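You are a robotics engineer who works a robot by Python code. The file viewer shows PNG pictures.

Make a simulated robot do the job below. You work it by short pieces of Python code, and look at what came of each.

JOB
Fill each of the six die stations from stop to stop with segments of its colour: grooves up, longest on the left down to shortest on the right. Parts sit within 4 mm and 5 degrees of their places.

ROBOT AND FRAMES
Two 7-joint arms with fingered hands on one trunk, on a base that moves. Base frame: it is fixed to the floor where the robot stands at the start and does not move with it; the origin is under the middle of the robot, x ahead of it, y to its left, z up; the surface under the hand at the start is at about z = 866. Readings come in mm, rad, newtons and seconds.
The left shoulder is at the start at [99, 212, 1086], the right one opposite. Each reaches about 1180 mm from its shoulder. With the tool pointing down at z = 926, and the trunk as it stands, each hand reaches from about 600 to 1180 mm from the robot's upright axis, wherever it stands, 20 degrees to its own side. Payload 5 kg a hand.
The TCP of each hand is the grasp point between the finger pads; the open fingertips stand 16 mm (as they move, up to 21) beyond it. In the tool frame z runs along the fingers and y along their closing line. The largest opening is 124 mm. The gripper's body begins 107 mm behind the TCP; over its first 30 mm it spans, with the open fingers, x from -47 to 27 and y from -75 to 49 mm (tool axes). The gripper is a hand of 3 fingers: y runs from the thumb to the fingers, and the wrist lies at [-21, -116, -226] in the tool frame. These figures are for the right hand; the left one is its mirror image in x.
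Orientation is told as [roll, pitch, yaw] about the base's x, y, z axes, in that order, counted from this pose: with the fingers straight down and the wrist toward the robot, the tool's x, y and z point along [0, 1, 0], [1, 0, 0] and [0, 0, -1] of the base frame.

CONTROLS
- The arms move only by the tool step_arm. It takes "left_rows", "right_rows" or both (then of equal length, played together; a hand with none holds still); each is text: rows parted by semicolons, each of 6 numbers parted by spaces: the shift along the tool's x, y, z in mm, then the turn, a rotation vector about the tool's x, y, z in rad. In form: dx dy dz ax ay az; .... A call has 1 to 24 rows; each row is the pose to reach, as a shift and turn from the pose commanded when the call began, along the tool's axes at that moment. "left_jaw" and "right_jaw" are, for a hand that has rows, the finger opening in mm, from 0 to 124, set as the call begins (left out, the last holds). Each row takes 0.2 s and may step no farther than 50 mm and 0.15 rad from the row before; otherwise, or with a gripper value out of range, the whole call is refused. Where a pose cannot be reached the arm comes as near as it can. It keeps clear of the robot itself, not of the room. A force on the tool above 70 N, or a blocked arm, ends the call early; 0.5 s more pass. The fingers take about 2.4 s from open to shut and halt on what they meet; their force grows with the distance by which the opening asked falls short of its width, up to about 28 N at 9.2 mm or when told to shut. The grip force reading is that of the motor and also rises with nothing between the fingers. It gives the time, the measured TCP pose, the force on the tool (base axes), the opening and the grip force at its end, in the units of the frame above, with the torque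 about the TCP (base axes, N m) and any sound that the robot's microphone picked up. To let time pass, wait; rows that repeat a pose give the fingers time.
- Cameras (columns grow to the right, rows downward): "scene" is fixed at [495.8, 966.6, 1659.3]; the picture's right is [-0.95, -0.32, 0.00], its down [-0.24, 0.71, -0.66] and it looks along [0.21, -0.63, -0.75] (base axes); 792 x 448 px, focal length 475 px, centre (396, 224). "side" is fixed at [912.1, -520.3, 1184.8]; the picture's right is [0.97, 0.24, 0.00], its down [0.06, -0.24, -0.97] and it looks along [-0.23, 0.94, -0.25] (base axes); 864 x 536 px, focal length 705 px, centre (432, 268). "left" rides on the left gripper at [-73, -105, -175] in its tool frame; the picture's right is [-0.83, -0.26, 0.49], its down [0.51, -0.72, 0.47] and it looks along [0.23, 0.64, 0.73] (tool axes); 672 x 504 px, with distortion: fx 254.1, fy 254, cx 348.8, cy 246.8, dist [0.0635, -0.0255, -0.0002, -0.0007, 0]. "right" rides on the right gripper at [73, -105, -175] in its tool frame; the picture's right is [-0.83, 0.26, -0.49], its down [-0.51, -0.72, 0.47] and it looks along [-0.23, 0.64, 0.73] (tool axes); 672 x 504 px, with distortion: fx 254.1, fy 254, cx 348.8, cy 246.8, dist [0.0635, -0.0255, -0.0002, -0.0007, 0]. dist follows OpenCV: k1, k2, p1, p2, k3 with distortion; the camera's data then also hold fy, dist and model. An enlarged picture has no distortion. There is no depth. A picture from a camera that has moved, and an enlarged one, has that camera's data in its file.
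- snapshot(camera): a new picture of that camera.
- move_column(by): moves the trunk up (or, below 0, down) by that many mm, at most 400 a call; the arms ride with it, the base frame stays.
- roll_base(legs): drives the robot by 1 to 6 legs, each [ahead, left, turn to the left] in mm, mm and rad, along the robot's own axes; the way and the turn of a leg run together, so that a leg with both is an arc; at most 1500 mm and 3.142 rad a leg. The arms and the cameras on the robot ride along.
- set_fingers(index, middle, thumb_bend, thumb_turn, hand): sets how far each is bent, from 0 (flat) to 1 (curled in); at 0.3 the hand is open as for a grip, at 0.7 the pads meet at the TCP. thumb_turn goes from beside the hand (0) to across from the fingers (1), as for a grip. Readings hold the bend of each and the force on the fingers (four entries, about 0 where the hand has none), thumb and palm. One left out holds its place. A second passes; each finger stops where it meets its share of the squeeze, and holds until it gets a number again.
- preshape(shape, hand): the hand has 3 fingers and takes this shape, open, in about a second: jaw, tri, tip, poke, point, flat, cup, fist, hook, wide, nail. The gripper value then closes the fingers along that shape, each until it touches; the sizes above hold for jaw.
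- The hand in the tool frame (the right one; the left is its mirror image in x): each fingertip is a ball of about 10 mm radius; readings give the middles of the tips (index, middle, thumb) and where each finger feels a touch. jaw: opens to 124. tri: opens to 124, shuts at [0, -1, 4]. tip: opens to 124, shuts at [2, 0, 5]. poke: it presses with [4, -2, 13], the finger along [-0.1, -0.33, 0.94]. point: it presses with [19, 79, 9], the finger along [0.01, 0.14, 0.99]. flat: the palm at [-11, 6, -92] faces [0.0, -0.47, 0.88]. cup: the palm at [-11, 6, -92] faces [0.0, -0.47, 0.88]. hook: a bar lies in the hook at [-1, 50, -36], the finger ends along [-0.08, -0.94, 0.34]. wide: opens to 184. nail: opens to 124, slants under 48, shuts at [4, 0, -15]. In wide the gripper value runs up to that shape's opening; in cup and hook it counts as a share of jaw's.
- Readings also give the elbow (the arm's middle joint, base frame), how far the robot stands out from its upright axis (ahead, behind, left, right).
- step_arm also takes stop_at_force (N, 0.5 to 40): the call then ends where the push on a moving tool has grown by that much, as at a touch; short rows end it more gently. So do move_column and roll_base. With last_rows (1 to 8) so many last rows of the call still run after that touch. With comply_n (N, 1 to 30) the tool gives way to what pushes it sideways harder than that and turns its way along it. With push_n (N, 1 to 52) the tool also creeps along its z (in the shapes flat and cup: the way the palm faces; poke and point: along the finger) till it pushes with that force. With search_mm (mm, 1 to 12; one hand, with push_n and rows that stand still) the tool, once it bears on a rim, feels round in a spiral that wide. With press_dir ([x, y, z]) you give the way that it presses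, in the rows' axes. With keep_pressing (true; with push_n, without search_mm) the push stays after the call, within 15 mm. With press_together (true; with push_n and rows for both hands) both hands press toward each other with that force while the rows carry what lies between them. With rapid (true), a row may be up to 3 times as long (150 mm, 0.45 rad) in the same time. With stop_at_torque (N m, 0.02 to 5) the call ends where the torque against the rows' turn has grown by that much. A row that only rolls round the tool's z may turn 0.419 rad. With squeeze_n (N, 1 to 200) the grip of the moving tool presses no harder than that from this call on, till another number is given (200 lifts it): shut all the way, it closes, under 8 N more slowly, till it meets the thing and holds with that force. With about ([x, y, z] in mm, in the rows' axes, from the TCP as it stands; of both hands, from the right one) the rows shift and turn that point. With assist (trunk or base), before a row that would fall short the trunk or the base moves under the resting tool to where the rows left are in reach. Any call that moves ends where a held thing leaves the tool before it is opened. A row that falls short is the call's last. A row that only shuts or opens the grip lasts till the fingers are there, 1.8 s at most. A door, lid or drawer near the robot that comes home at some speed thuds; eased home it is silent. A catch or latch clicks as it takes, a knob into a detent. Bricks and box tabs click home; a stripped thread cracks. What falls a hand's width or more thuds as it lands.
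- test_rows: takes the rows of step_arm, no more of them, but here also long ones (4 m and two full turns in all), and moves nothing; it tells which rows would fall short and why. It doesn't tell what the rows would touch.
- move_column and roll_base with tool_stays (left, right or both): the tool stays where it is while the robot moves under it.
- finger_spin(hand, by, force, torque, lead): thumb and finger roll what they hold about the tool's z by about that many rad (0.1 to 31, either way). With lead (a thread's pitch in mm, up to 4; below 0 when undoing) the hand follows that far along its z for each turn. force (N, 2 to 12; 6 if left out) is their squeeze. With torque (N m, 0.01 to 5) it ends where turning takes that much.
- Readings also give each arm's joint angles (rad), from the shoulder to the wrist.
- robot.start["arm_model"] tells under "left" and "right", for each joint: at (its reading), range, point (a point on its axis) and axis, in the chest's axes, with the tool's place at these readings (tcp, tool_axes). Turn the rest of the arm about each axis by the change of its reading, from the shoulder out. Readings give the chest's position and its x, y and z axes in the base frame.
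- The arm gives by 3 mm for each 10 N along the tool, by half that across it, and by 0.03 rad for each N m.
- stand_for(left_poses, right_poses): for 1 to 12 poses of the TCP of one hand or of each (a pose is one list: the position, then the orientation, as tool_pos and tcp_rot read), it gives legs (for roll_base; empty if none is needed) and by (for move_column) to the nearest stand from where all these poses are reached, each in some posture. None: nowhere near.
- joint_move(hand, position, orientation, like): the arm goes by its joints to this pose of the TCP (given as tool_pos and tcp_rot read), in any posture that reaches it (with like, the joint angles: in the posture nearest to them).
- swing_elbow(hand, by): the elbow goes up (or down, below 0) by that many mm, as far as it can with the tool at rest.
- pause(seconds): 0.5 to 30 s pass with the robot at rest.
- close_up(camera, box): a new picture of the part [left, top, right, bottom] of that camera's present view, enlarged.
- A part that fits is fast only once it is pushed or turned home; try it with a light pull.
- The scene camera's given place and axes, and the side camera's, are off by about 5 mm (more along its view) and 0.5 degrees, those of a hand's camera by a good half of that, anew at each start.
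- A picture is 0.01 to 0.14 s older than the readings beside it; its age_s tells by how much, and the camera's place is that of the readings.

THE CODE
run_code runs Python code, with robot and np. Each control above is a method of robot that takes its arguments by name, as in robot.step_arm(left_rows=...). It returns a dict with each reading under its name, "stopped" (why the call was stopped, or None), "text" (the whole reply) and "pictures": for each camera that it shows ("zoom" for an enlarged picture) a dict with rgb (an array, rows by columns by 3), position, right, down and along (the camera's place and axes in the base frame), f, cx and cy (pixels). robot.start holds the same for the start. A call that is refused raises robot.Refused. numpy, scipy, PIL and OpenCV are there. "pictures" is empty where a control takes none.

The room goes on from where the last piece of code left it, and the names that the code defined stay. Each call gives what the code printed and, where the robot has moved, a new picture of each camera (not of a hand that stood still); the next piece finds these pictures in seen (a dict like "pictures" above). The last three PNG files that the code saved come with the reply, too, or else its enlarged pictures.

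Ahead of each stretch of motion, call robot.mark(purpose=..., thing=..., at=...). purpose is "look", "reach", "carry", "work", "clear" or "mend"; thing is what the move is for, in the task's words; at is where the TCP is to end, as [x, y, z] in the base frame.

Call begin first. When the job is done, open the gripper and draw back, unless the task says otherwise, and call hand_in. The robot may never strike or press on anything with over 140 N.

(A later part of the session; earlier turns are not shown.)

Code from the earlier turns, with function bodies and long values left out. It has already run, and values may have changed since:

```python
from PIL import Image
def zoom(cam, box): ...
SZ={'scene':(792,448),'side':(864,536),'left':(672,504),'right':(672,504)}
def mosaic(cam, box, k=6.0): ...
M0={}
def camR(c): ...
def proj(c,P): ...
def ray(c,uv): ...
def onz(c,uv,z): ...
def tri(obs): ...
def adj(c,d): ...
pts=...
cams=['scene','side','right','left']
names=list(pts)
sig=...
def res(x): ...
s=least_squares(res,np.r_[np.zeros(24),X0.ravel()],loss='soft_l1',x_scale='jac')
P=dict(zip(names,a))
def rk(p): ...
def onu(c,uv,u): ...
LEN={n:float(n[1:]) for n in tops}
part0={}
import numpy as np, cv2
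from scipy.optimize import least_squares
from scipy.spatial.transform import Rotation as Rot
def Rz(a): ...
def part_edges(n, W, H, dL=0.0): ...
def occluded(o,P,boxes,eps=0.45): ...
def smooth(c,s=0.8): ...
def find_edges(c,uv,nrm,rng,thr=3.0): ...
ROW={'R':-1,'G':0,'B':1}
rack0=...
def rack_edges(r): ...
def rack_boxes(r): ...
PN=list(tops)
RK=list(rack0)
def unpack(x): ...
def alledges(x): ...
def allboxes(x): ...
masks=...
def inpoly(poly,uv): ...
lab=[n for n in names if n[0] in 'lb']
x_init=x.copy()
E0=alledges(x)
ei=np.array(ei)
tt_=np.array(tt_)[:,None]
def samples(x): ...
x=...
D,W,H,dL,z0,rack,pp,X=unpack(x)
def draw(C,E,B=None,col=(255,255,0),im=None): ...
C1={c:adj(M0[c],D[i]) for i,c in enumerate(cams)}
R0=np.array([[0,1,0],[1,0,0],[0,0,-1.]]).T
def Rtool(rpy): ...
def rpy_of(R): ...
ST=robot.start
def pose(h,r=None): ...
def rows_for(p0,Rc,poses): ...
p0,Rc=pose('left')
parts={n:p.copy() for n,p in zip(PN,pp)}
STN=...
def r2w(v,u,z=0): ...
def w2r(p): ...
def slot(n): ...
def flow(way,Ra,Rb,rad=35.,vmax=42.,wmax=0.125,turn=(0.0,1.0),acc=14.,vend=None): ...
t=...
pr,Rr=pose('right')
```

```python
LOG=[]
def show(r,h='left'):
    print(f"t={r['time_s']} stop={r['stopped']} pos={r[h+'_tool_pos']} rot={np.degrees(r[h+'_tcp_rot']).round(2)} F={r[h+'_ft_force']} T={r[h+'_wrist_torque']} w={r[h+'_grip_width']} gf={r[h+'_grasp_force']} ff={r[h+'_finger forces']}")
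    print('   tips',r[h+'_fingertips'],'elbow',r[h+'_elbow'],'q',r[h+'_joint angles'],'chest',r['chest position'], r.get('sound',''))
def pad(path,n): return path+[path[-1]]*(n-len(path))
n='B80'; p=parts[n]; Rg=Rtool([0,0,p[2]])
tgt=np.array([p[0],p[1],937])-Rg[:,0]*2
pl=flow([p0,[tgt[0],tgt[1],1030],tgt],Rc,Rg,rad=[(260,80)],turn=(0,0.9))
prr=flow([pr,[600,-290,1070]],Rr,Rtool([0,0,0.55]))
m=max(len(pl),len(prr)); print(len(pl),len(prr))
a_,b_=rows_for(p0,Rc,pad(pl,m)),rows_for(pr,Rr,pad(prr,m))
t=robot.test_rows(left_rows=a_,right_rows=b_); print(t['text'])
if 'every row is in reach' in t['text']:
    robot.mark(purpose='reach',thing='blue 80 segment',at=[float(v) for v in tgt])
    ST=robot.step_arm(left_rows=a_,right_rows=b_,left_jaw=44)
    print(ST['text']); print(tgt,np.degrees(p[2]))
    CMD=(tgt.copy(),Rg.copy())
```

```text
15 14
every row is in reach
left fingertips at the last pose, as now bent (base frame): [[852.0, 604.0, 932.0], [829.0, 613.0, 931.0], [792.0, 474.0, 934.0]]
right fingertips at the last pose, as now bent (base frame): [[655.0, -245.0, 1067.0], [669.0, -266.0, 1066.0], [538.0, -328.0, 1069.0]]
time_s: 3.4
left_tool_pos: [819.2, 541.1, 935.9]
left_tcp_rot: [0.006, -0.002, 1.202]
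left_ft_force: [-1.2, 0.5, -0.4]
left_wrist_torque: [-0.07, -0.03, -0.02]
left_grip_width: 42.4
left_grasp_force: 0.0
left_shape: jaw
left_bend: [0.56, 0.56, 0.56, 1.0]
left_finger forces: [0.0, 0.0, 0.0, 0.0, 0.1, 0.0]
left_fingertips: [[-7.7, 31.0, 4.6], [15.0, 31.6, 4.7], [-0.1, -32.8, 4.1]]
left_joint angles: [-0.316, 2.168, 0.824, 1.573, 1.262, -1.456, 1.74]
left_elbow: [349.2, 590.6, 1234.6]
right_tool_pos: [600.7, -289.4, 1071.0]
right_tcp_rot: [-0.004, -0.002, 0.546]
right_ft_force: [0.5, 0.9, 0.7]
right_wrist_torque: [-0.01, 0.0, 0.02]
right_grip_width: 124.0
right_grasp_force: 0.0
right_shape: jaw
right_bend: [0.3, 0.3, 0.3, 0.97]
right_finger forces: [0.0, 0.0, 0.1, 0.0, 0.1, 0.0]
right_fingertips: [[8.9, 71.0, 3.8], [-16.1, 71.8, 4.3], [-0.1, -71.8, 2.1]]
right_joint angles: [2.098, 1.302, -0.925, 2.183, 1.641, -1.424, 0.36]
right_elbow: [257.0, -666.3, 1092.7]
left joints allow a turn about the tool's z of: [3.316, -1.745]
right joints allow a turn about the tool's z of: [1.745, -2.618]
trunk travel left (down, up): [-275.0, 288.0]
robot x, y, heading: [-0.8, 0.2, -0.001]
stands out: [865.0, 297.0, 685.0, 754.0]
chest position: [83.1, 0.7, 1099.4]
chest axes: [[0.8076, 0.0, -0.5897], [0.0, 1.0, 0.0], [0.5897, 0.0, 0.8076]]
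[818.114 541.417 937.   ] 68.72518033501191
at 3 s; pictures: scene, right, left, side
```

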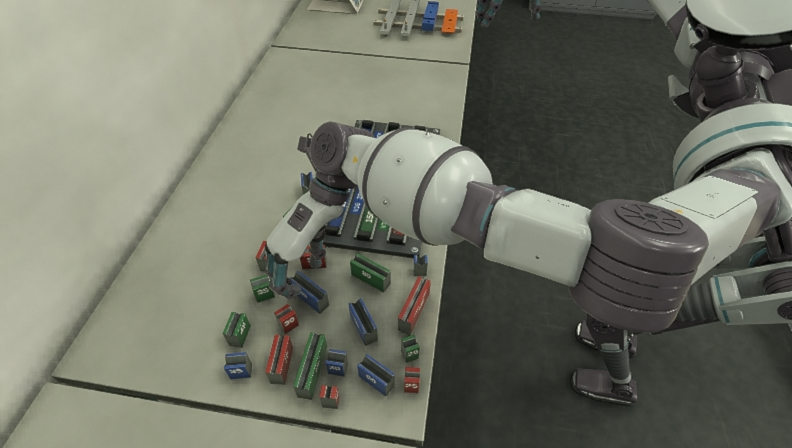

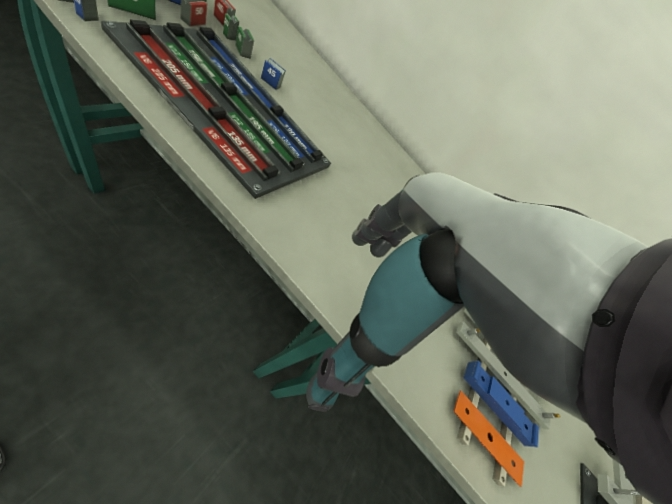

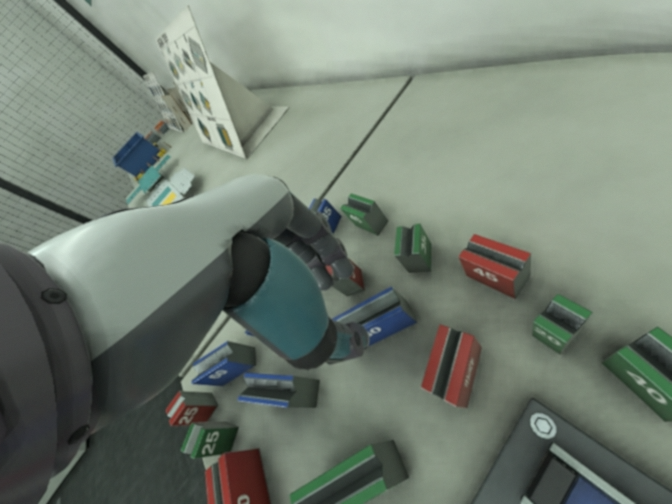

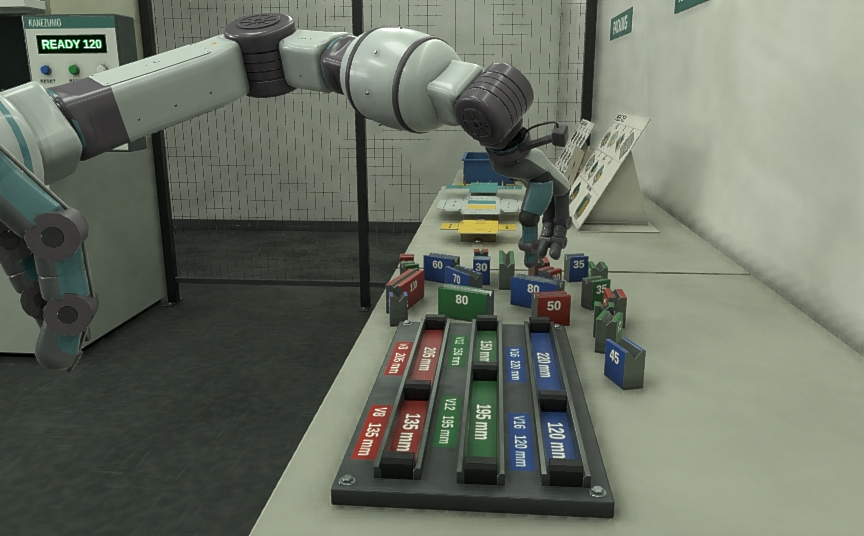

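```python
W,H,dL=float(W),float(H),float(dL); z0=float(z0)
KL=np.array([[254.1,0,348.8],[0,254,246.8],[0,0,1]]); DL=np.array([0.0635,-0.0255,-0.0002,-0.0007,0])
def und(poly):
    return cv2.undistortPoints(np.array(poly,np.float64).reshape(-1,1,2),KL,DL).reshape(-1,2)
HM={'left':und([(0,240),(110,205),(250,170),(290,176),(303,205),(348,245),(362,280),(340,295),(335,312),(372,322),(374,357),(330,372),(295,372),(225,325),(182,385),(92,445),(52,504),(0,504)]),
    'right':und([(672,235),(560,203),(420,168),(395,190),(348,225),(352,255),(365,270),(345,335),(300,385),(310,415),(345,410),(375,370),(460,310),(520,390),(585,420),(620,504),(672,504)])}
# state of every part in the model frame: (R, bottom centre)
PS={n:(Rz(p[2]),np.array([p[0],p[1],z0])) for n,p in parts.items()}
def pbox(n,R,t): return (t+R@[0,0,H/2],R,np.array([W/2,LEN[n]/2,H/2]))
def world(skip=()):
    E=[part_edges(n,W,H,dL)@R.T+t for n,(R,t) in PS.items() if n not in skip]
    return np.concatenate(E+[rack_edges(rack)[0]]),[pbox(n,R,t) for n,(R,t) in PS.items() if n not in skip]+rack_boxes(rack)
def samp(E,step=4.,mx=40):
    Ps=[];Ds=[]
    for e in E:
        L=np.linalg.norm(e[1]-e[0]); m=int(np.clip(L/step,2,mx))
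        for t in (np.arange(m)+.5)/m: Ps.append(e[0]*(1-t)+e[1]*t); Ds.append((e[1]-e[0])/L)
    return np.array(Ps),np.array(Ds)
def observe(img,C,Ps,Ds,B,rng,mask=None,thr=3.0):
    uv=proj(C,Ps); d=proj(C,Ps+Ds)-uv; dl=np.linalg.norm(d,axis=1); d/=dl[:,None]; nr=np.stack([-d[:,1],d[:,0]],1)
    off,ok,pk=find_edges(img,uv,nr,rng,thr); ok&=~occluded(C['position'],Ps,B)&(dl>0.15*C['f']/np.linalg.norm(Ps-C['position'],axis=1))
    ok&=((Ps-C['position'])@C['along']>50)
    if mask is not None: ok&=~inpoly(mask*C['f']+[C['cx'],C['cy']],uv)
    return np.where(ok)[0],(uv+off[:,None]*nr)[ok],nr[ok]
def fitcam(img,Cinit,mask,skip=(),rngs=(16,10,6,4,3),extraB=[]):
    E,B=world(skip); Ps,Ds=samp(E); C=Cinit
    for rng in rngs:
        idx,q,nr=observe(img,C,Ps,Ds,B+extraB,rng,mask)
        s_=least_squares(lambda d:((proj(adj(C,d),Ps[idx])-q)*nr).sum(1),np.zeros(6),loss='cauchy',f_scale=max(0.8,rng/4),x_scale=[1,1,1,.003,.003,.003])
        C=adj(C,s_.x)
    return C,len(idx),np.median(np.abs(s_.fun))
def T_of(c):
    T=np.eye(4); T[:3,:3]=camR(c).T; T[:3,3]=c['position']; return T
def withT(c,T):
    o=dict(c); o['position']=T[:3,3].copy(); o['right'],o['down'],o['along']=T[:3,:3].T; return o
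def se3(d):
    T=np.eye(4); T[:3,:3]=Rot.from_rotvec(d[3:6]).as_matrix(); T[:3,3]=d[:3]; return T
def un3(T): return np.r_[T[:3,3],Rot.from_matrix(T[:3,:3]).as_rotvec()]
inv=np.linalg.inv
CAL=[('left',T_of(M0['left']),T_of(C1['left'])),('right',T_of(M0['right']),T_of(C1['right']))]
XE={h:inv(a)@b for h,a,b in CAL}
for h,box in (('left',[150,170,672,504]),('right',[50,0,350,210])):
    img=mosaic(h,box,4.0 if h=='left' else 6.0); smooth(img)
    Cf,nn,md=fitcam(img,withT(img,T_of(img)@XE[h]),HM[h],rngs=(26,20,14,10,6,4,3))
    print(h,nn,md,un3(inv(T_of(img))@T_of(Cf)),un3(XE[h]))
    CAL.append((h,T_of(img),T_of(Cf)))
    Image.fromarray(draw(Cf,*world())).save(f'ov_{h}.png')
```

```text
left 658 0.411117080055472 [ 5.467 -1.998 -1.929  0.001  0.002 -0.002] [ 2.678 -2.923 -1.429 -0.001 -0.    -0.001]
right 876 0.6618228517106801 [-3.13  -0.578 -3.677 -0.001  0.    -0.   ] [-2.49  -0.344 -2.477 -0.003 -0.003  0.001]
at 3 s; pictures: ov_right.png
```

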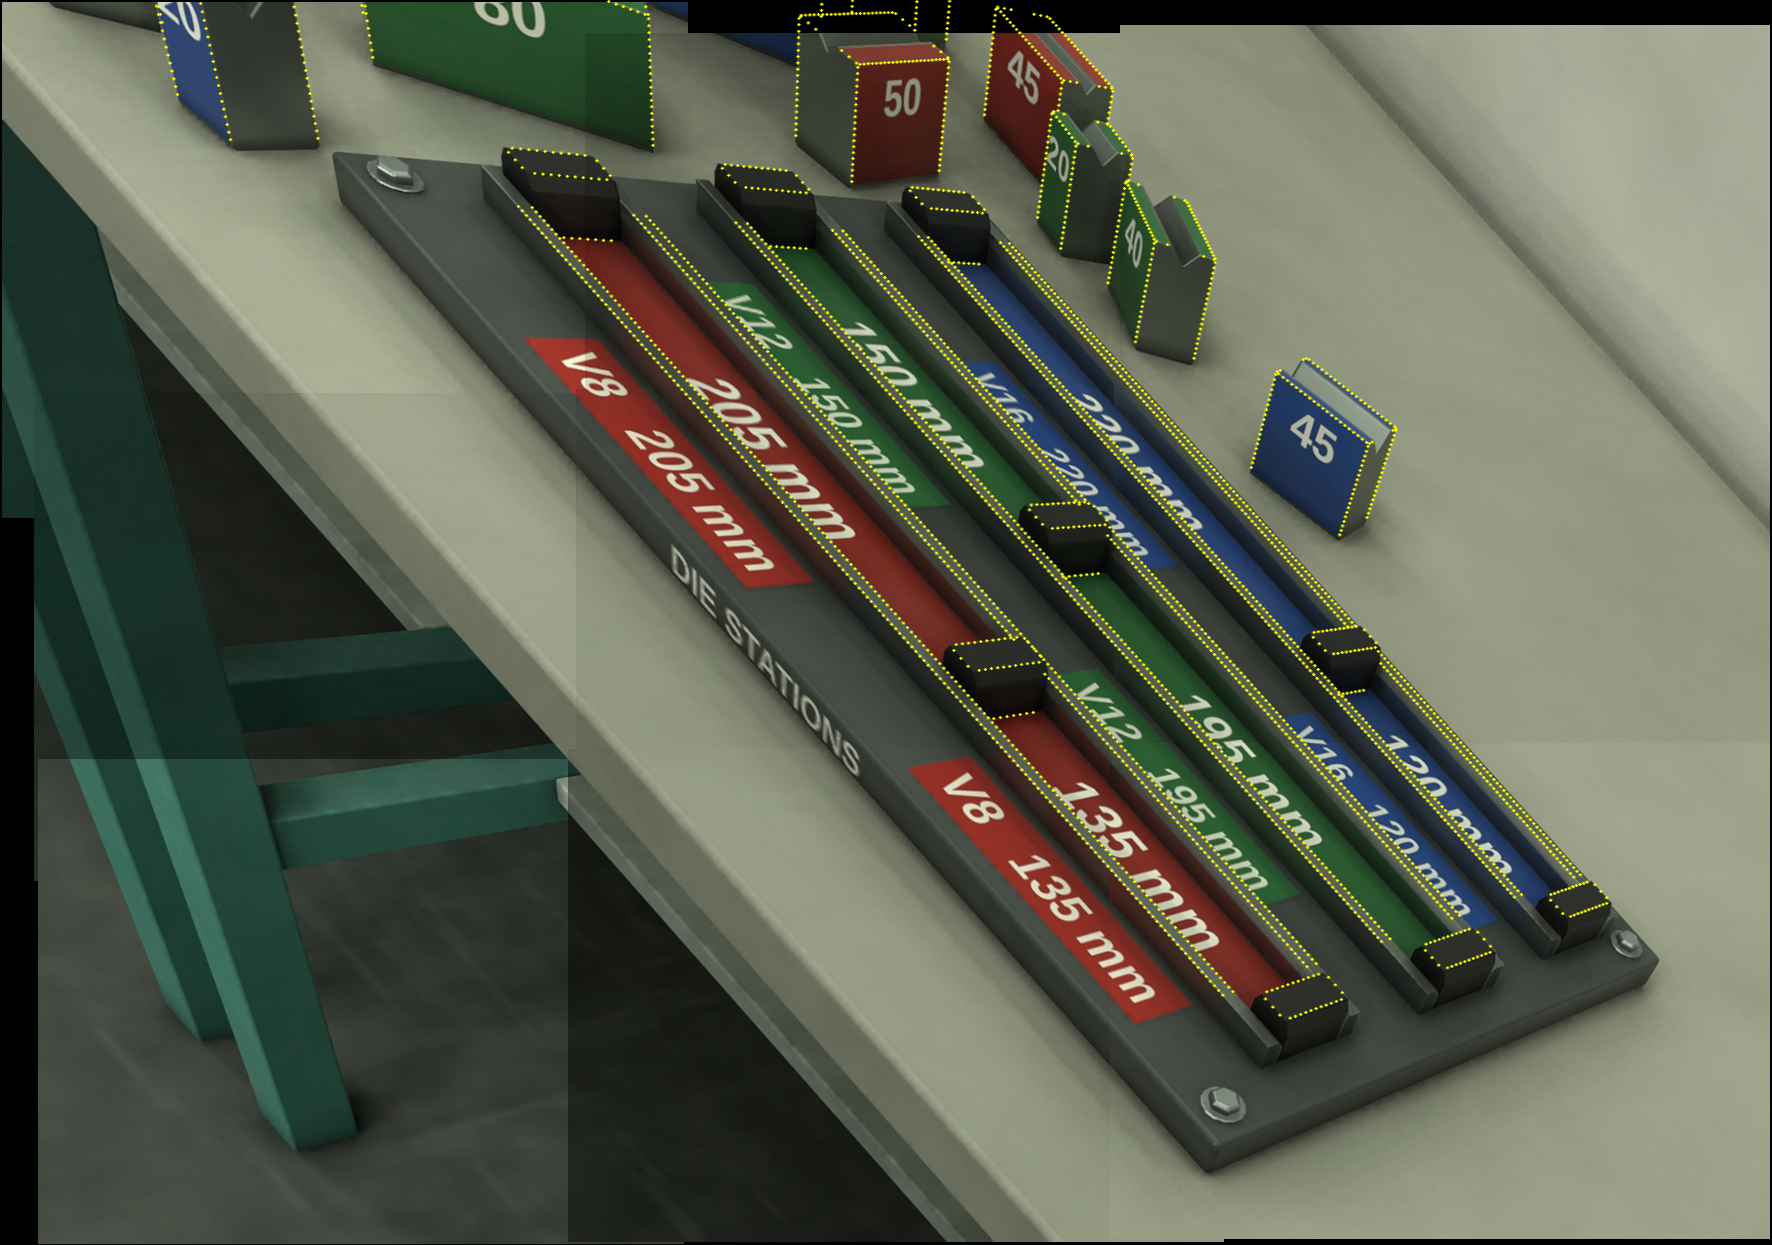

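```python
def solvecal(zprior=None):
    def f(x):
        Tmb=se3([x[0],x[1],x[2],0,0,x[3]]); Tmb=se3([800,400,0,0,0,0])@Tmb@se3([-800,-400,0,0,0,0])
        Xs={'left':se3(x[4:10]),'right':se3(x[10:16])}; r=[]
        for i,(h,a,b) in enumerate(CAL):
            e=un3(inv(Tmb@a@Xs[h])@b); r+=list(e/np.array([.4,.4,.4,.001,.001,.001])/(1.5 if i<2 or h=='right' else 1))
        r+=list(x[4:10]/sig['left'])+list(x[10:16]/sig['right'])
        if zprior is not None: r.append((x[2]-zprior)/0.2)
        return np.array(r)
    s_=least_squares(f,np.zeros(16),loss='soft_l1'); x=s_.x
    Tmb=se3([800,400,0,0,0,0])@se3([x[0],x[1],x[2],0,0,x[3]])@se3([-800,-400,0,0,0,0])
    cov=inv(s_.jac.T@s_.jac)
    return Tmb,{'left':se3(x[4:10]),'right':se3(x[10:16])},x,np.sqrt(np.diag(cov)),s_.fun
Tmb,XE,xc,sd,fun=solvecal(); print(xc,sd,fun,sep='\n')
def fixed(cam,box):
    z=zoom(cam,box); z=dict(z); z.update({k:C1[cam][k] for k in ('position','right','down','along')}); return z
def tips_m(r=None):
    r=r or ST; p,R=pose('left',r); Q=np.array(r['left_fingertips'])@R.T+p
    return Q@Tmb[:3,:3].T+Tmb[:3,3]
def circ(im,C,P,rad=10,col=(255,255,0)):
    for p in P:
        uv=proj(C,p)[0]; rr=C['f']*rad/((p-C['position'])@C['along'])
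        cv2.circle(im,(int((uv[0]-.5)*16),int((uv[1]-.5)*16)),int(rr*16),col,1,cv2.LINE_AA,4)
    return im
za=fixed('side',[480,205,624,294.3]); zb=fixed('scene',[235,240,367,314.7])
Image.fromarray(cv2.resize(circ(za['rgb'].copy(),za,tips_m()),None,fx=1.5,fy=1.5)).save('a.png')
Image.fromarray(cv2.resize(circ(zb['rgb'].copy(),zb,tips_m()),None,fx=1.5,fy=1.5)).save('b.png')
```

```text
[ 0.996 -0.75   1.373 -0.003  4.671 -1.193 -0.537 -0.001  0.    -0.004 -3.09   0.212 -1.823 -0.001 -0.002 -0.001]
[0.823 0.808 1.944 0.001 1.289 1.125 1.498 0.001 0.001 0.001 1.419 1.145 1.667 0.001 0.002 0.002]
[-0.734 -0.991 -1.319 -0.917 -1.064  0.307 -0.415  0.569  0.12  -0.654 -1.622  0.471  0.71   0.395  0.546  0.434  0.568 -0.402  0.132 -0.522 -0.339  0.544
  0.885 -0.656  2.336 -0.596 -0.268 -0.215  0.034 -1.008 -1.545  0.106 -0.911 -0.189 -0.581 -0.346]
at 3 s; pictures: a.png, b.png
```

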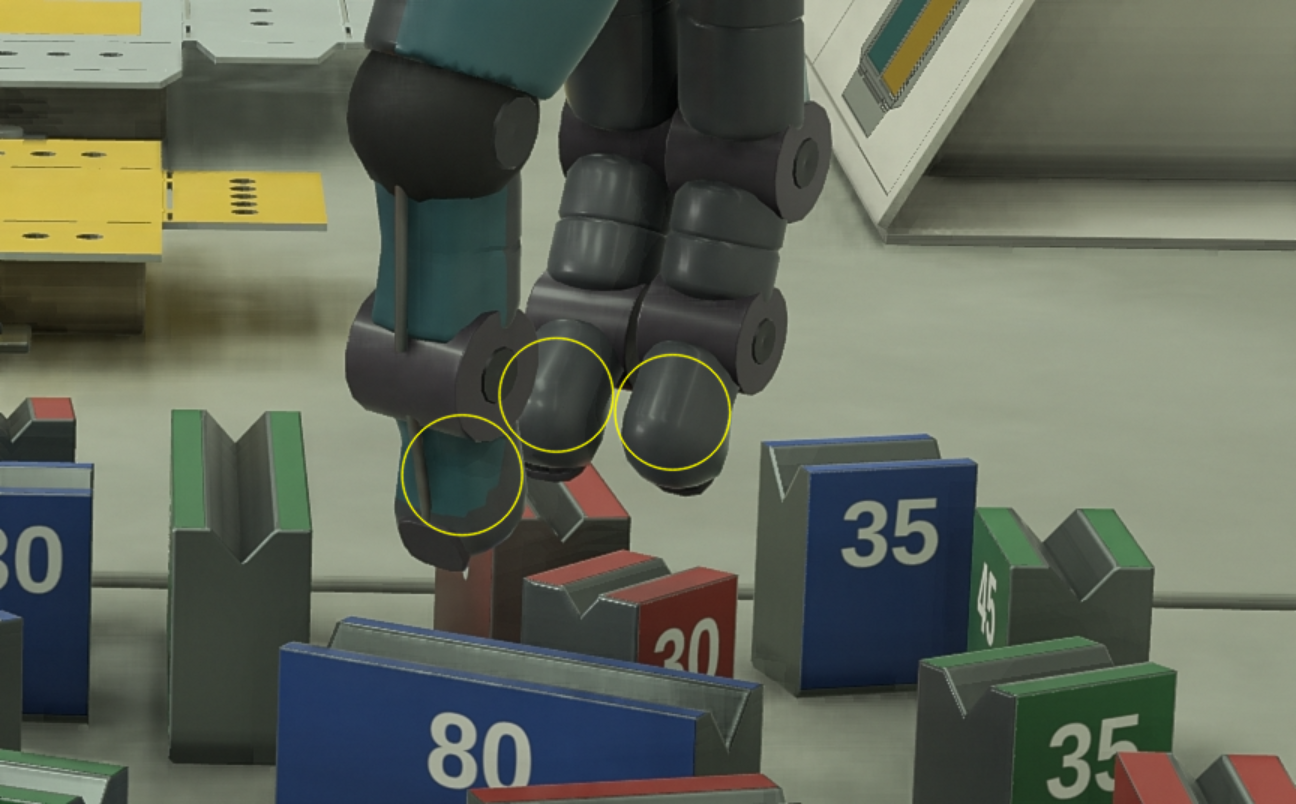

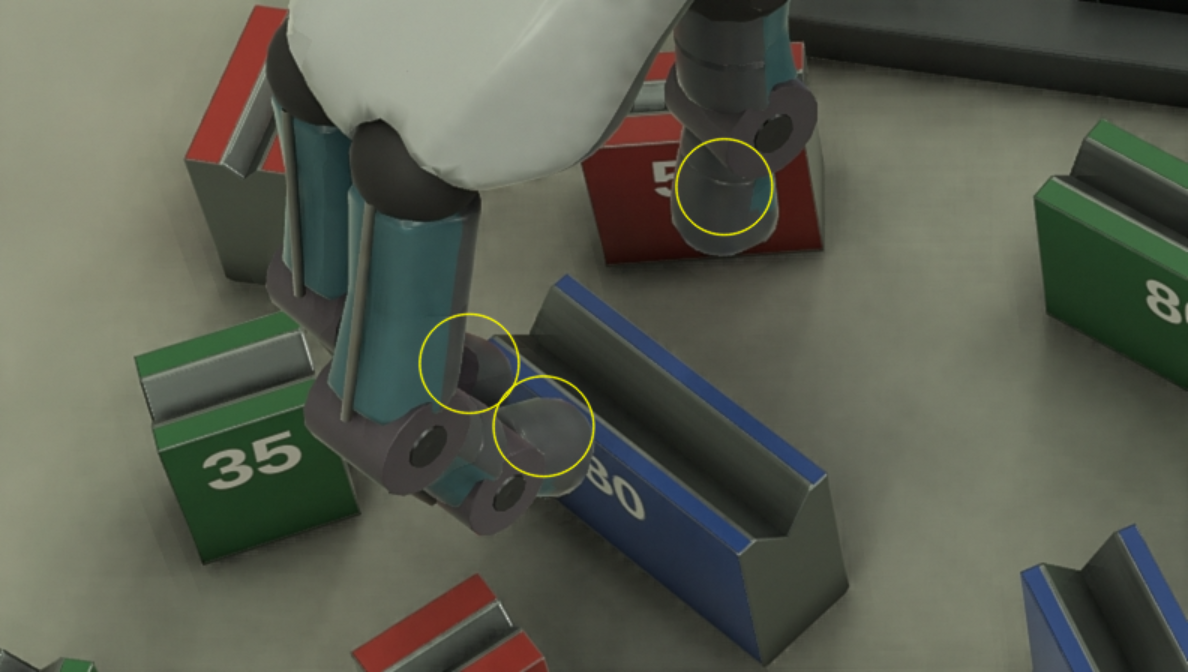

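```python
ZPR=-3.7
Tmb,XE,xc,sd,fun=solvecal(ZPR); print(xc)
def m2b(p,R=None):
    T=inv(Tmb); q=T[:3,:3]@np.array(p)+T[:3,3]
    return q if R is None else (q,T[:3,:3]@R)
def b2m(p,R): return Tmb[:3,:3]@p+Tmb[:3,3],Tmb[:3,:3]@R
def err():
    p,R=pose('left'); return p-CMD[0],R@CMD[1].T
def comp(p,R):
    e,Re=err(); return p-e,Re.T@R
def run(path,test=True,**kw):
    global ST,CMD
    rows=rows_for(CMD[0],CMD[1],path)
    if test:
        t=robot.test_rows(left_rows=rows)
        if 'every row is in reach' not in t['text']: raise RuntimeError(t['text'])
    ST=robot.step_arm(left_rows=rows,**kw); CMD=(np.array(path[-1][0]),path[-1][1])
    if ST['stopped']: CMD=pose('left'); print('STOPPED',ST['text'])
    LOG.append((CMD,{k:v for k,v in ST.items() if k!='pictures'}))
    e,Re=err(); show(ST); print('   err',e.round(2),np.degrees(Rot.from_matrix(Re).as_rotvec()).round(2),'rows',len(path))
    extra=[l for l in ST['text'].split('\n') if not any(l.startswith(k) for k in ('time_s','left','right','trunk','robot x','stands','chest'))]
    if extra: print('   ',extra)
GH=33.5
def grasp_pose(n,flip=0,gx=2.0,gy=0.0):
    R,t=PS[n]; yaw=np.arctan2(R[1,0],R[0,0])+flip*np.pi; Rg=Rtool([0,0,yaw])
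    return m2b(t+[0,0,GH]-Rg[:,0]*gx-Rg[:,1]*gy,Rg)
def mark(purpose,n,at): robot.mark(purpose=purpose,thing={'R':'red','G':'green','B':'blue'}[n[0]]+' '+n[1:]+' mm segment',at=[round(float(v),1) for v in at])
pg,Rg=grasp_pose('B80',gy=-0.6); print(pg)
pc,Rcc=comp(pg,Rg)
mark('reach','B80',pg)
run(flow([CMD[0],pc],CMD[1],Rcc,turn=(0,0.6),acc=8))
run([CMD],test=False,left_jaw=12)
```

```text
[ 1.233 -0.774 -3.669 -0.003  2.061 -3.355 -4.163 -0.001  0.    -0.004 -0.874 -1.935 -5.703 -0.001 -0.002 -0.001]
[816.71  542.796 883.746]
t=4.9 stop=None pos=[816.5, 543.6, 895.6] rot=[-0.34 -1.95 68.7 ] F=[-1.1, -1.3, 17.9] T=[0.97, -0.11, 0.03] w=43.4 gf=0.0 ff=[0.0, 18.7, 0.0, 0.1, 0.0, 0.1]
   tips [[-7.7, 31.0, 4.6], [15.8, 31.9, 4.6], [-0.1, -32.8, 4.1]] elbow [352.6, 596.9, 1219.8] q [-0.372, 2.154, 0.815, 1.604, 1.19, -1.415, 1.81] chest [81.0, -1.7, 1098.8] 
   err [ 0.88  0.49 10.75] [ 1.92 -0.75 -0.04] rows 5
t=7.1 stop=None pos=[815.4, 544.2, 882.7] rot=[-0.46  0.06 68.75] F=[-0.5, -0.7, -2.1] T=[-0.02, 0.0, 0.02] w=18.6 gf=20.5 ff=[13.5, 6.4, 0.0, 0.0, 20.1, 0.0]
   tips [[-9.5, 17.6, 5.3], [14.8, 18.8, 4.4], [0.8, -22.0, 3.6]] elbow [350.9, 600.3, 1214.1] q [-0.384, 2.145, 0.817, 1.599, 1.21, -1.4, 1.803] chest [82.4, 0.7, 1099.1] 
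   err [-0.22  1.09 -2.15] [ 0.01 -0.13  0.02] rows 1
at 7 s; pictures: scene, left, side
```

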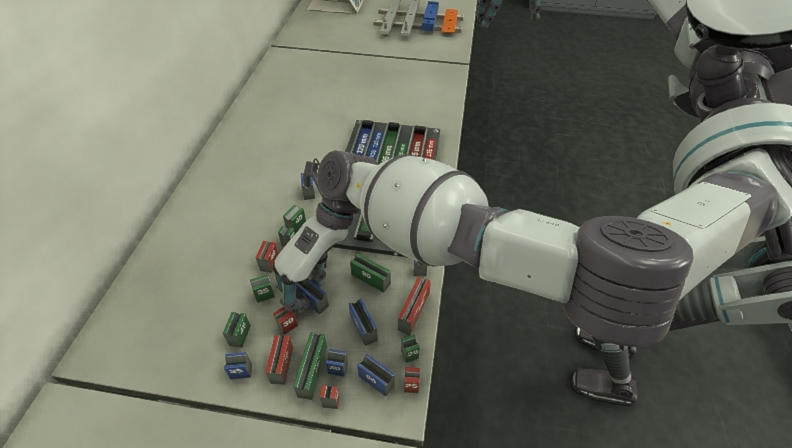

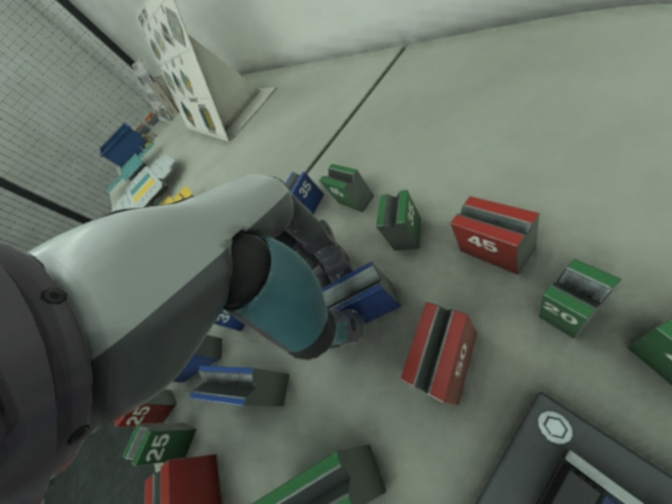

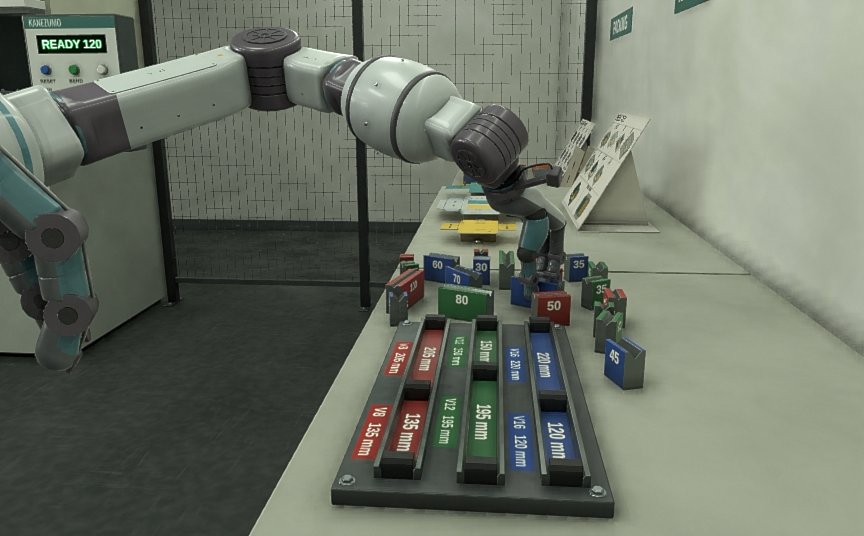

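```python
za=fixed('side',[480,235,624,324.3]); zb=fixed('scene',[235,265,367,339.7])
Image.fromarray(cv2.resize(circ(draw(za,*world()),za,tips_m(),col=(255,0,255)),None,fx=1.5,fy=1.5)).save('a.png')
Image.fromarray(cv2.resize(circ(draw(zb,*world()),zb,tips_m(),col=(255,0,255)),None,fx=1.5,fy=1.5)).save('b.png')
zc=zoom('left',[270,220,430,370]); Image.fromarray(cv2.resize(zc['rgb'],None,fx=1.5,fy=1.5)).save('c.png')
print(ST['text'])
```

```text
time_s: 7.1
left_tool_pos: [815.4, 544.2, 882.7]
left_tcp_rot: [-0.008, 0.001, 1.2]
left_ft_force: [-0.5, -0.7, -2.1]
left_mean force: [-0.3, -0.5, 3.52]
left_wrist_torque: [-0.02, 0.0, 0.02]
left_grip_width: 18.6
left_grasp_force: 20.5
left_shape: jaw
left_bend: [0.64, 0.64, 0.63, 1.0]
left_finger forces: [13.5, 6.4, 0.0, 0.0, 20.1, 0.0]
left_fingertips: [[-9.5, 17.6, 5.3], [14.8, 18.8, 4.4], [0.8, -22.0, 3.6]]
left_touch: [[-8.8, 10.9, 4.4], [15.1, 12.4, 4.5], [0.2, -13.8, 3.9]]
left_joint angles: [-0.384, 2.145, 0.817, 1.599, 1.21, -1.4, 1.803]
left_elbow: [350.9, 600.3, 1214.1]
right_tool_pos: [600.9, -289.8, 1071.5]
right_tcp_rot: [-0.003, 0.0, 0.545]
right_ft_force: [-0.2, -0.3, 0.5]
right_mean force: [-0.03, 0.18, 0.05]
right_wrist_torque: [0.02, 0.0, 0.02]
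right_grip_width: 124.0
right_grasp_force: 0.1
right_shape: jaw
right_bend: [0.3, 0.3, 0.3, 0.97]
right_finger forces: [0.1, 0.1, 0.0, 0.0, 0.1, 0.0]
right_fingertips: [[8.9, 71.0, 3.8], [-16.1, 71.8, 4.3], [-0.1, -71.8, 2.1]]
right_joint angles: [2.096, 1.304, -0.927, 2.185, 1.641, -1.422, 0.361]
right_elbow: [252.3, -666.8, 1093.8]
left joints allow a turn about the tool's z of: [4.014, -1.745]
trunk travel left (down, up): [-275.0, 288.0]
robot x, y, heading: [-0.8, 0.2, -0.001]
stands out: [861.0, 297.0, 691.0, 754.0]
chest position: [82.4, 0.7, 1099.1]
chest axes: [[0.8078, -0.0001, -0.5894], [0.0, 1.0, -0.0003], [0.5894, 0.0002, 0.8078]]
at 7 s; pictures: a.png, b.png, c.png
```

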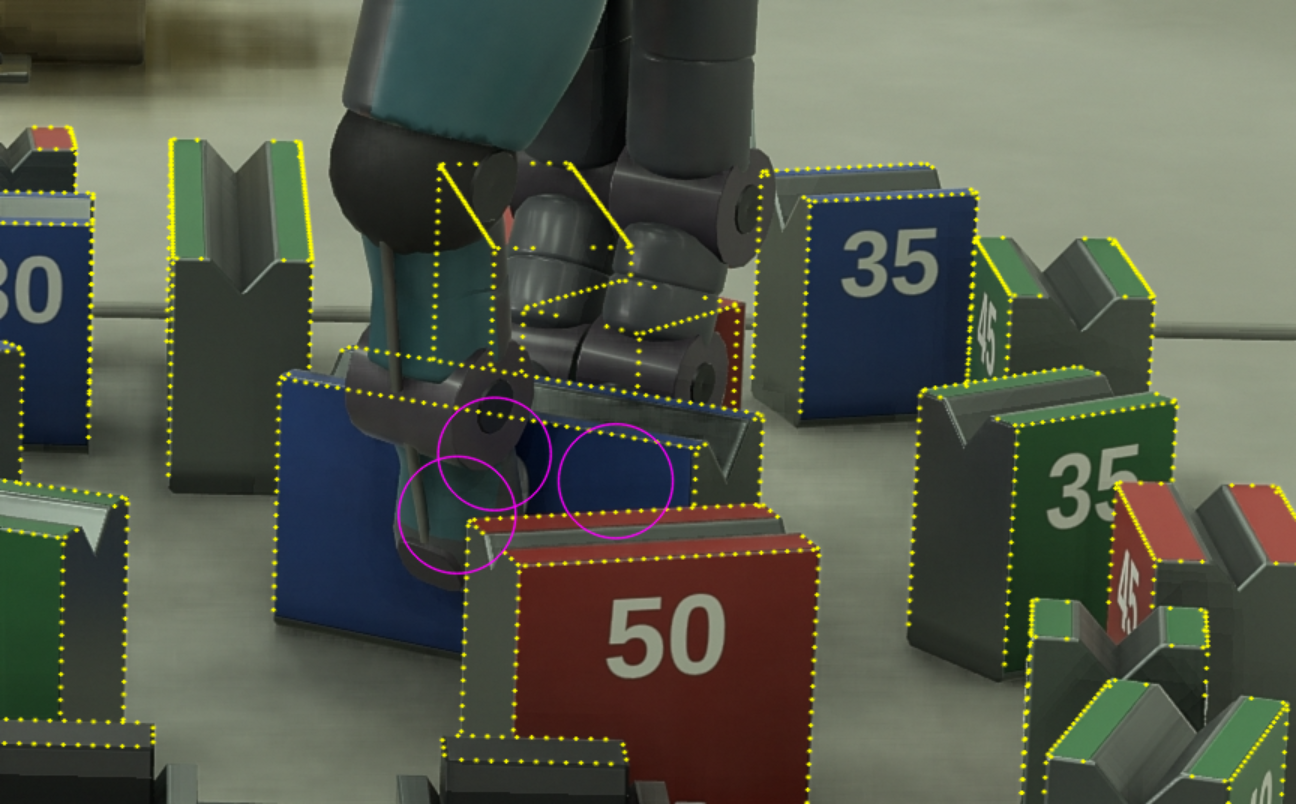

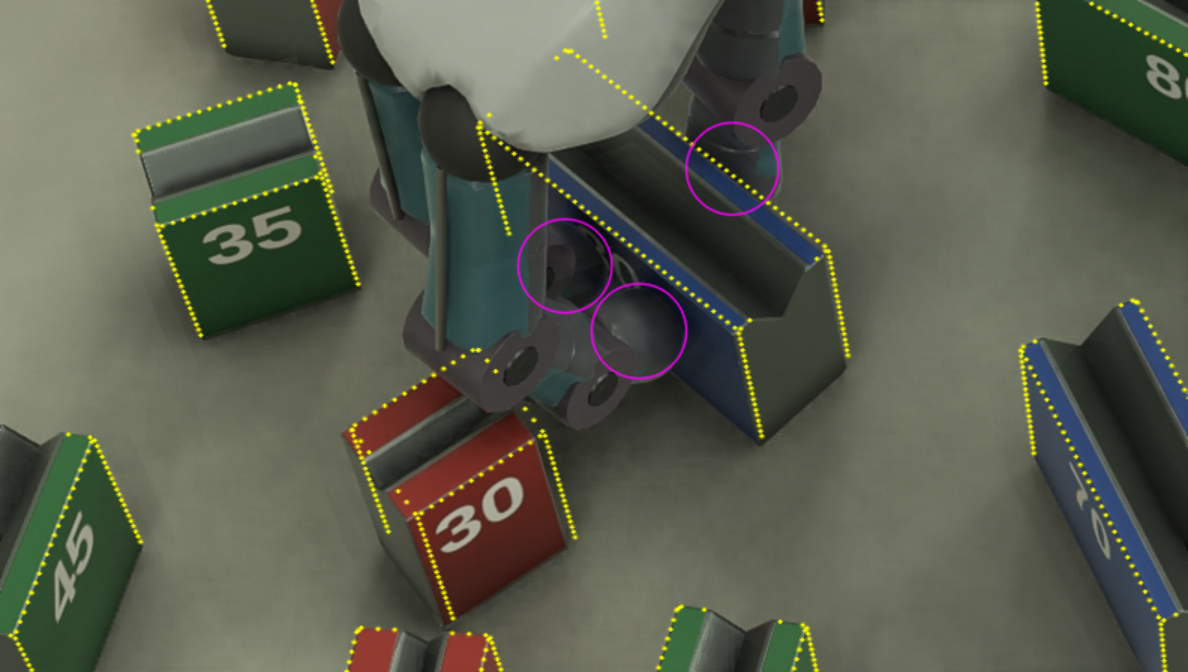

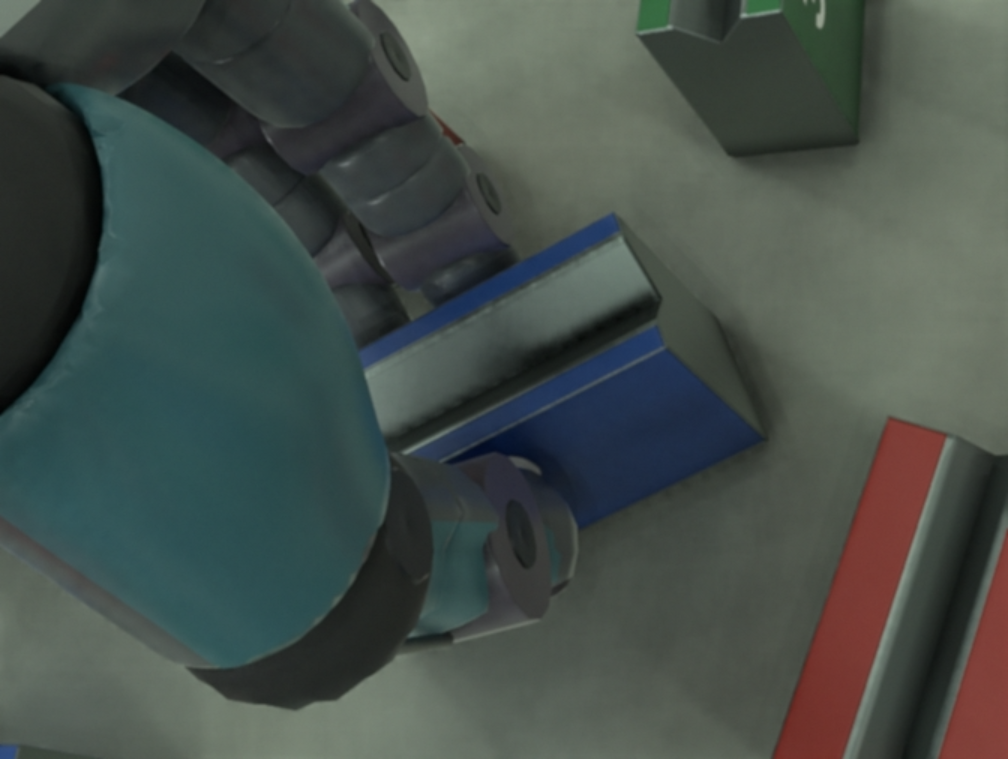

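```python
def handcam(img):
    return withT(img,Tmb@T_of(img)@XE['left'])
def toolT(r=None):
    p,R=pose('left',r); T=np.eye(4); T[:3,:3]=R; T[:3,3]=p; return Tmb@T
def totool(p): return (inv(toolT())@np.r_[p,1])[:3]
zc2=handcam(zc)
for nm,a_,c_ in [('idx dist',(703,382),(487,192)),('idx pip',(745,208),(395,55)),('th dist',(497,405),(520,532)),('th mid',(492,183),(405,525))]:
    q,e=tri([(za,np.array(a_)/1.5),(zc2,np.array(c_)/1.5)]); print(nm,totool(q).round(1),np.round(e,2))
def ontoolx(C,uv,x):
    Ti=inv(toolT()); o=(Ti@np.r_[C['position'],1])[:3]; d=Ti[:3,:3]@ray(C,uv); return o+d*(x-o[0])/d[0]
for nm,uv in [('mid dist',(602,389)),('mid pip',(519,366)),('th dist',(779,102))]:
    print(nm,[ontoolx(zb,np.array(uv)/1.5,x).round(1) for x in ((26,29) if nm[0]=='m' else (11,14))])
# disc radii in the side view
print('radius dist',(420-337)/2/1.5*((toolT()[:3,3]-za['position'])@za['along'])/za['f'],'pip',(265-150)/2/1.5*((toolT()[:3,3]-za['position'])@za['along'])/za['f'],'thumb',(465-342)/2/1.5*((toolT()[:3,3]-za['position'])@za['along'])/za['f'])
```

```text
idx dist [-20.1  29.7 -11.5] [0.33 0.33]
idx pip [-22.8  39.1 -41.3] [0.68 0.68]
th dist [-11.8 -32.5 -20. ] [0.26 0.26]
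th mid [-16.3 -45.1 -61.2] [0.37 0.37]
mid dist [array([26. , 37.4, -8.2]), array([ 29. ,  39.1, -13.8])]
mid pip [array([ 26. ,  54. , -38.5]), array([ 29. ,  55.6, -43.8])]
th dist [array([ 11. , -29.9, -22.7]), array([ 14. , -27.8, -28. ])]
radius dist 7.196829419766114 pip 9.971510641844615 thumb 10.66518094736424
at 7 s; pictures: none, as the robot has not moved
```

```python
def hand_caps(tips,shape='jaw'):
    """capsules (a,b,r) in the tool frame"""
    ti,tm,tt=[np.array(t,float) for t in tips]; C=[]
    def finger(t,d1,d2,x0):
        d=t+d1; p=t+d2; k=np.array([x0,25+0.25*t[1],-92.])
        C.append((t,d,9.0)); C.append((d+[-5,0,0],d+[5,0,0],7.8)); C.append((d,p,9.5)); C.append((p+[-4,0,0],p+[4,0,0],10.8)); C.append((p,k,11.5))
    s_=np.clip((ti[1]-18)/14,0,3)
    finger(ti,np.array([0,12.1-2.0*s_,-16.8-1.2*s_]),np.array([0,21.5-4*s_,-46.6-1*s_]),-10)
    if shape=='jaw':
        s_=np.clip((tm[1]-18)/14,0,3)
        finger(tm,np.array([0,18.6-2.0*s_,-12.6-2*s_]),np.array([0,35-4*s_,-43-2*s_]),16)
    else:
        for a,b,r in TIPMID: C.append((np.array(a,float),np.array(b,float),r))
    d=tt+[0,-10.5,-23.6]; m=tt+[0,-23,-65]
    C.append((tt,d,10.8)); C.append((d+[-4,0,0],d+[4,0,0],11.5)); C.append((d,m,12.5)); C.append((m,m+[0,0,-1],17)); C.append((m+[0,0,-15],np.array([0,-48,-125.]),22))
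    C.append((np.array([5,25,-105.]),np.array([5,-60,-170.]),36))
    return C
TIPMID=[]
def cap_occ(o,P,caps,grow=1.5):
    occ=np.zeros(len(P),bool); D=P-o; L=np.linalg.norm(D,axis=1); D=D/L[:,None]
    for a,b,r in caps:
        for t in np.linspace(0,1,max(2,int(np.linalg.norm(b-a)/4))):
            c=a+(b-a)*t-o; s_=np.clip(D@c,0,L); occ|=np.linalg.norm(c-D*s_[:,None],axis=1)<r+grow
    return occ
def caps_m(r=None):
    r=r or ST; T=toolT(r)
    return [(T[:3,:3]@a+T[:3,3],T[:3,:3]@b+T[:3,3],q) for a,b,q in hand_caps(r['left_fingertips'],r['left_shape'])]
def part_edges2(n):
    E=list(part_edges(n,W,H,dL)); w=W/2; l=(LEN[n]-dL)/2
    for sx in (-1,1): E.append(np.array([[sx*w,-l+1.5,BOT],[sx*w,l-1.5,BOT]]))
    return np.array(E)
BOT=1.6
def boxfor(cam,Pw,C=None,mrg=6):
    if cam in ('scene','side'):
        c=dict(C1[cam]); c.update(f={'scene':475.4,'side':704.8}[cam],cx=SZ[cam][0]/2,cy=SZ[cam][1]/2); uv=proj(c,Pw)
    else:
        Q=(Pw-C['position'])@camR(C).T; uv=cv2.projectPoints(Q,np.zeros(3),np.zeros(3),KL,DL)[0].reshape(-1,2)
    Wd,Hh=SZ[cam]; lo=uv.min(0)-mrg; hi=uv.max(0)+mrg; c=(lo+hi)/2
    k=min(6,Wd/(hi-lo)[0],Hh/(hi-lo)[1]); k=max(k,1.0); hw=np.array([Wd,Hh])/k/2
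    c=np.clip(c,hw,np.array([Wd,Hh])-hw); return [c[0]-hw[0],c[1]-hw[1],c[0]+hw[0],c[1]+hw[1]]
TCL=inv(se3([0]*6))
_p,_R=pose('left',robot.start); _T=np.eye(4); _T[:3,:3]=_R; _T[:3,3]=_p; TCL=inv(_T)@T_of(M0['left'])
CR=dict(Cf)
def views(n,R,t,which=('side','scene','left','right')):
    Pw=part_edges2(n).reshape(-1,3)@R.T+t; V={}
    for cam in which:
        if cam in ('scene','side'): V[cam]=fixed(cam,boxfor(cam,Pw))
        elif cam=='left':
            V[cam]=handcam(dict(zoom(cam,boxfor(cam,Pw,withT({},toolT()@TCL@XE['left']),mrg=10))))
    return V
def fitpart(n,R,t,V,rngs=(12,8,5,3.5,3),caps=None,prior=(3,3,3,.06,.06,.06),wts={},plot=True,extra=None):
    E,B=world(skip=(n,)); Pl,Dl=samp(part_edges2(n),1.5,40); caps=caps_m() if caps is None else caps
    c0=np.array([0,0,H/2]); R1,t1=R,t
    def ap(d): 
        Rn=R@Rot.from_rotvec(d[3:]).as_matrix(); return Rn,t+R@c0+R@d[:3]-Rn@c0
    d=np.zeros(6)
    for rng in rngs:
        R1,t1=ap(d); Ps=Pl@R1.T+t1; Ds=Dl@R1.T; ob={}
        for k,C in V.items():
            idx,q,nr=observe(C,C,Ps,Ds,B+[pbox(n,R1,t1)],rng*(0.75 if k=='scene' else 1),thr=2.5)
            keep=~cap_occ(C['position'],Ps[idx],caps) if len(idx) else np.zeros(0,bool)
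            ob[k]=(idx[keep],q[keep],nr[keep])
        def f(d):
            Rn,tn=ap(d); Ps=Pl@Rn.T+tn
            return np.concatenate([((proj(V[k],Ps[i])-q)*nr).sum(1)*wts.get(k,1) for k,(i,q,nr) in ob.items() if len(i)]+[d/np.array(prior)])
        s_=least_squares(f,d,loss='cauchy',f_scale=max(0.9,rng/4),x_scale=[1,1,1,.02,.02,.02]); d=s_.x
    R1,t1=ap(d); Ps=Pl@R1.T+t1
    info={k:(len(i),round(float(np.median(np.abs(((proj(V[k],Ps[i])-q)*nr).sum(1)))),2) if len(i) else None) for k,(i,q,nr) in ob.items()}
    if plot:
        ims=[]
        for k,C in V.items():
            im=C['rgb'].copy()
            for q in proj(C,Ps[ob[k][0]]) if len(ob[k][0]) else []: cv2.circle(im,(int((q[0]-.5)*16),int((q[1]-.5)*16)),14,(255,255,0),-1,cv2.LINE_AA,4)
            ims.append(cv2.resize(im,None,fx=504/im.shape[0],fy=504/im.shape[0],interpolation=cv2.INTER_AREA))
        Image.fromarray(np.concatenate(ims,1)).save('fit.png')
    return R1,t1,info
def mkT(R,t):
    T=np.eye(4); T[:3,:3]=R; T[:3,3]=t; return T
def ang(R): return np.degrees(Rot.from_matrix(R).as_euler('xyz')).round(2)
n='B80'; V=views(n,*PS[n]); R1,t1,info=fitpart(n,*PS[n],V); print(info,t1-PS[n][1],ang(PS[n][0].T@R1))
for k in V:
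    a,b,i=fitpart(n,R1,t1,{k:V[k]},rngs=(4,3),plot=False); print(k,i,b-PS[n][1],ang(PS[n][0].T@a))
GRIP=inv(toolT())@mkT(R1,t1); print(GRIP.round(3))
```

```text
{'side': (111, 0.93), 'scene': (119, 0.37), 'left': (120, 0.65)} [0.322 0.971 0.007] [-0.05 -0.04 -0.66]
side {'side': (110, 0.19)} [ 0.324 -1.322  0.675] [ 0.   -0.61 -1.36]
scene {'scene': (118, 0.25)} [ 0.952  0.026 -0.783] [-0.38  0.14 -0.83]
left {'left': (119, 0.18)} [0.599 0.836 0.655] [-0.    0.01 -1.32]
[[-0.009  1.    -0.007  0.583]
 [ 1.     0.009 -0.002 -0.385]
 [-0.002 -0.007 -1.    32.444]
 [ 0.     0.     0.     1.   ]]
at 7 s; pictures: none, as the robot has not moved
```

```python
def tool_for(n,v,u,z,G=None):
    G=GRIP if G is None else G
    best=None
    for fl in (0,np.pi):
        T=mkT(Rz(rack['th']+fl),r2w(v,u,z))@inv(G)
        if T[0,1]>0: best=T
    return m2b(best[:3,3],best[:3,:3])
ZT=lambda: z0-ZPR
def carry(n,du,zpre,**kw):
    v,u=slot(n); p,R=tool_for(n,v,u+du,zpre)
    a=CMD[0]; top=max(ZT()+GH+88,p[2]+18)
    way=[a,[a[0],a[1],top],[p[0],p[1],top],p]
    path=flow(way,CMD[1],R,rad=[(top-a[2]-42,50),(60,top-p[2]-8)],turn=(48,-22),vmax=36,acc=10)
    mark('carry',n,p); run(path,**kw)
carry('B80',-1.0,25,left_jaw=7)
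```

```text
t=10.6 stop=None pos=[842.7, 336.7, 921.7] rot=[-0.4   0.    9.45] F=[-0.4, 0.5, -7.0] T=[-0.01, -0.01, 0.02] w=17.8 gf=28.2 ff=[18.4, 7.3, 0.0, 0.0, 25.4, 0.1]
   tips [[-8.3, 18.2, 4.9], [16.0, 19.1, 4.0], [0.5, -21.6, 4.4]] elbow [361.5, 585.5, 1231.1] q [-0.372, 2.187, 0.935, 1.765, 1.29, -0.977, 1.075] chest [83.5, -0.7, 1096.8] 
   err [ 0.79 -0.32 -1.55] [ 0.02 -0.09 -0.17] rows 14
at 11 s; pictures: scene, left, side
```

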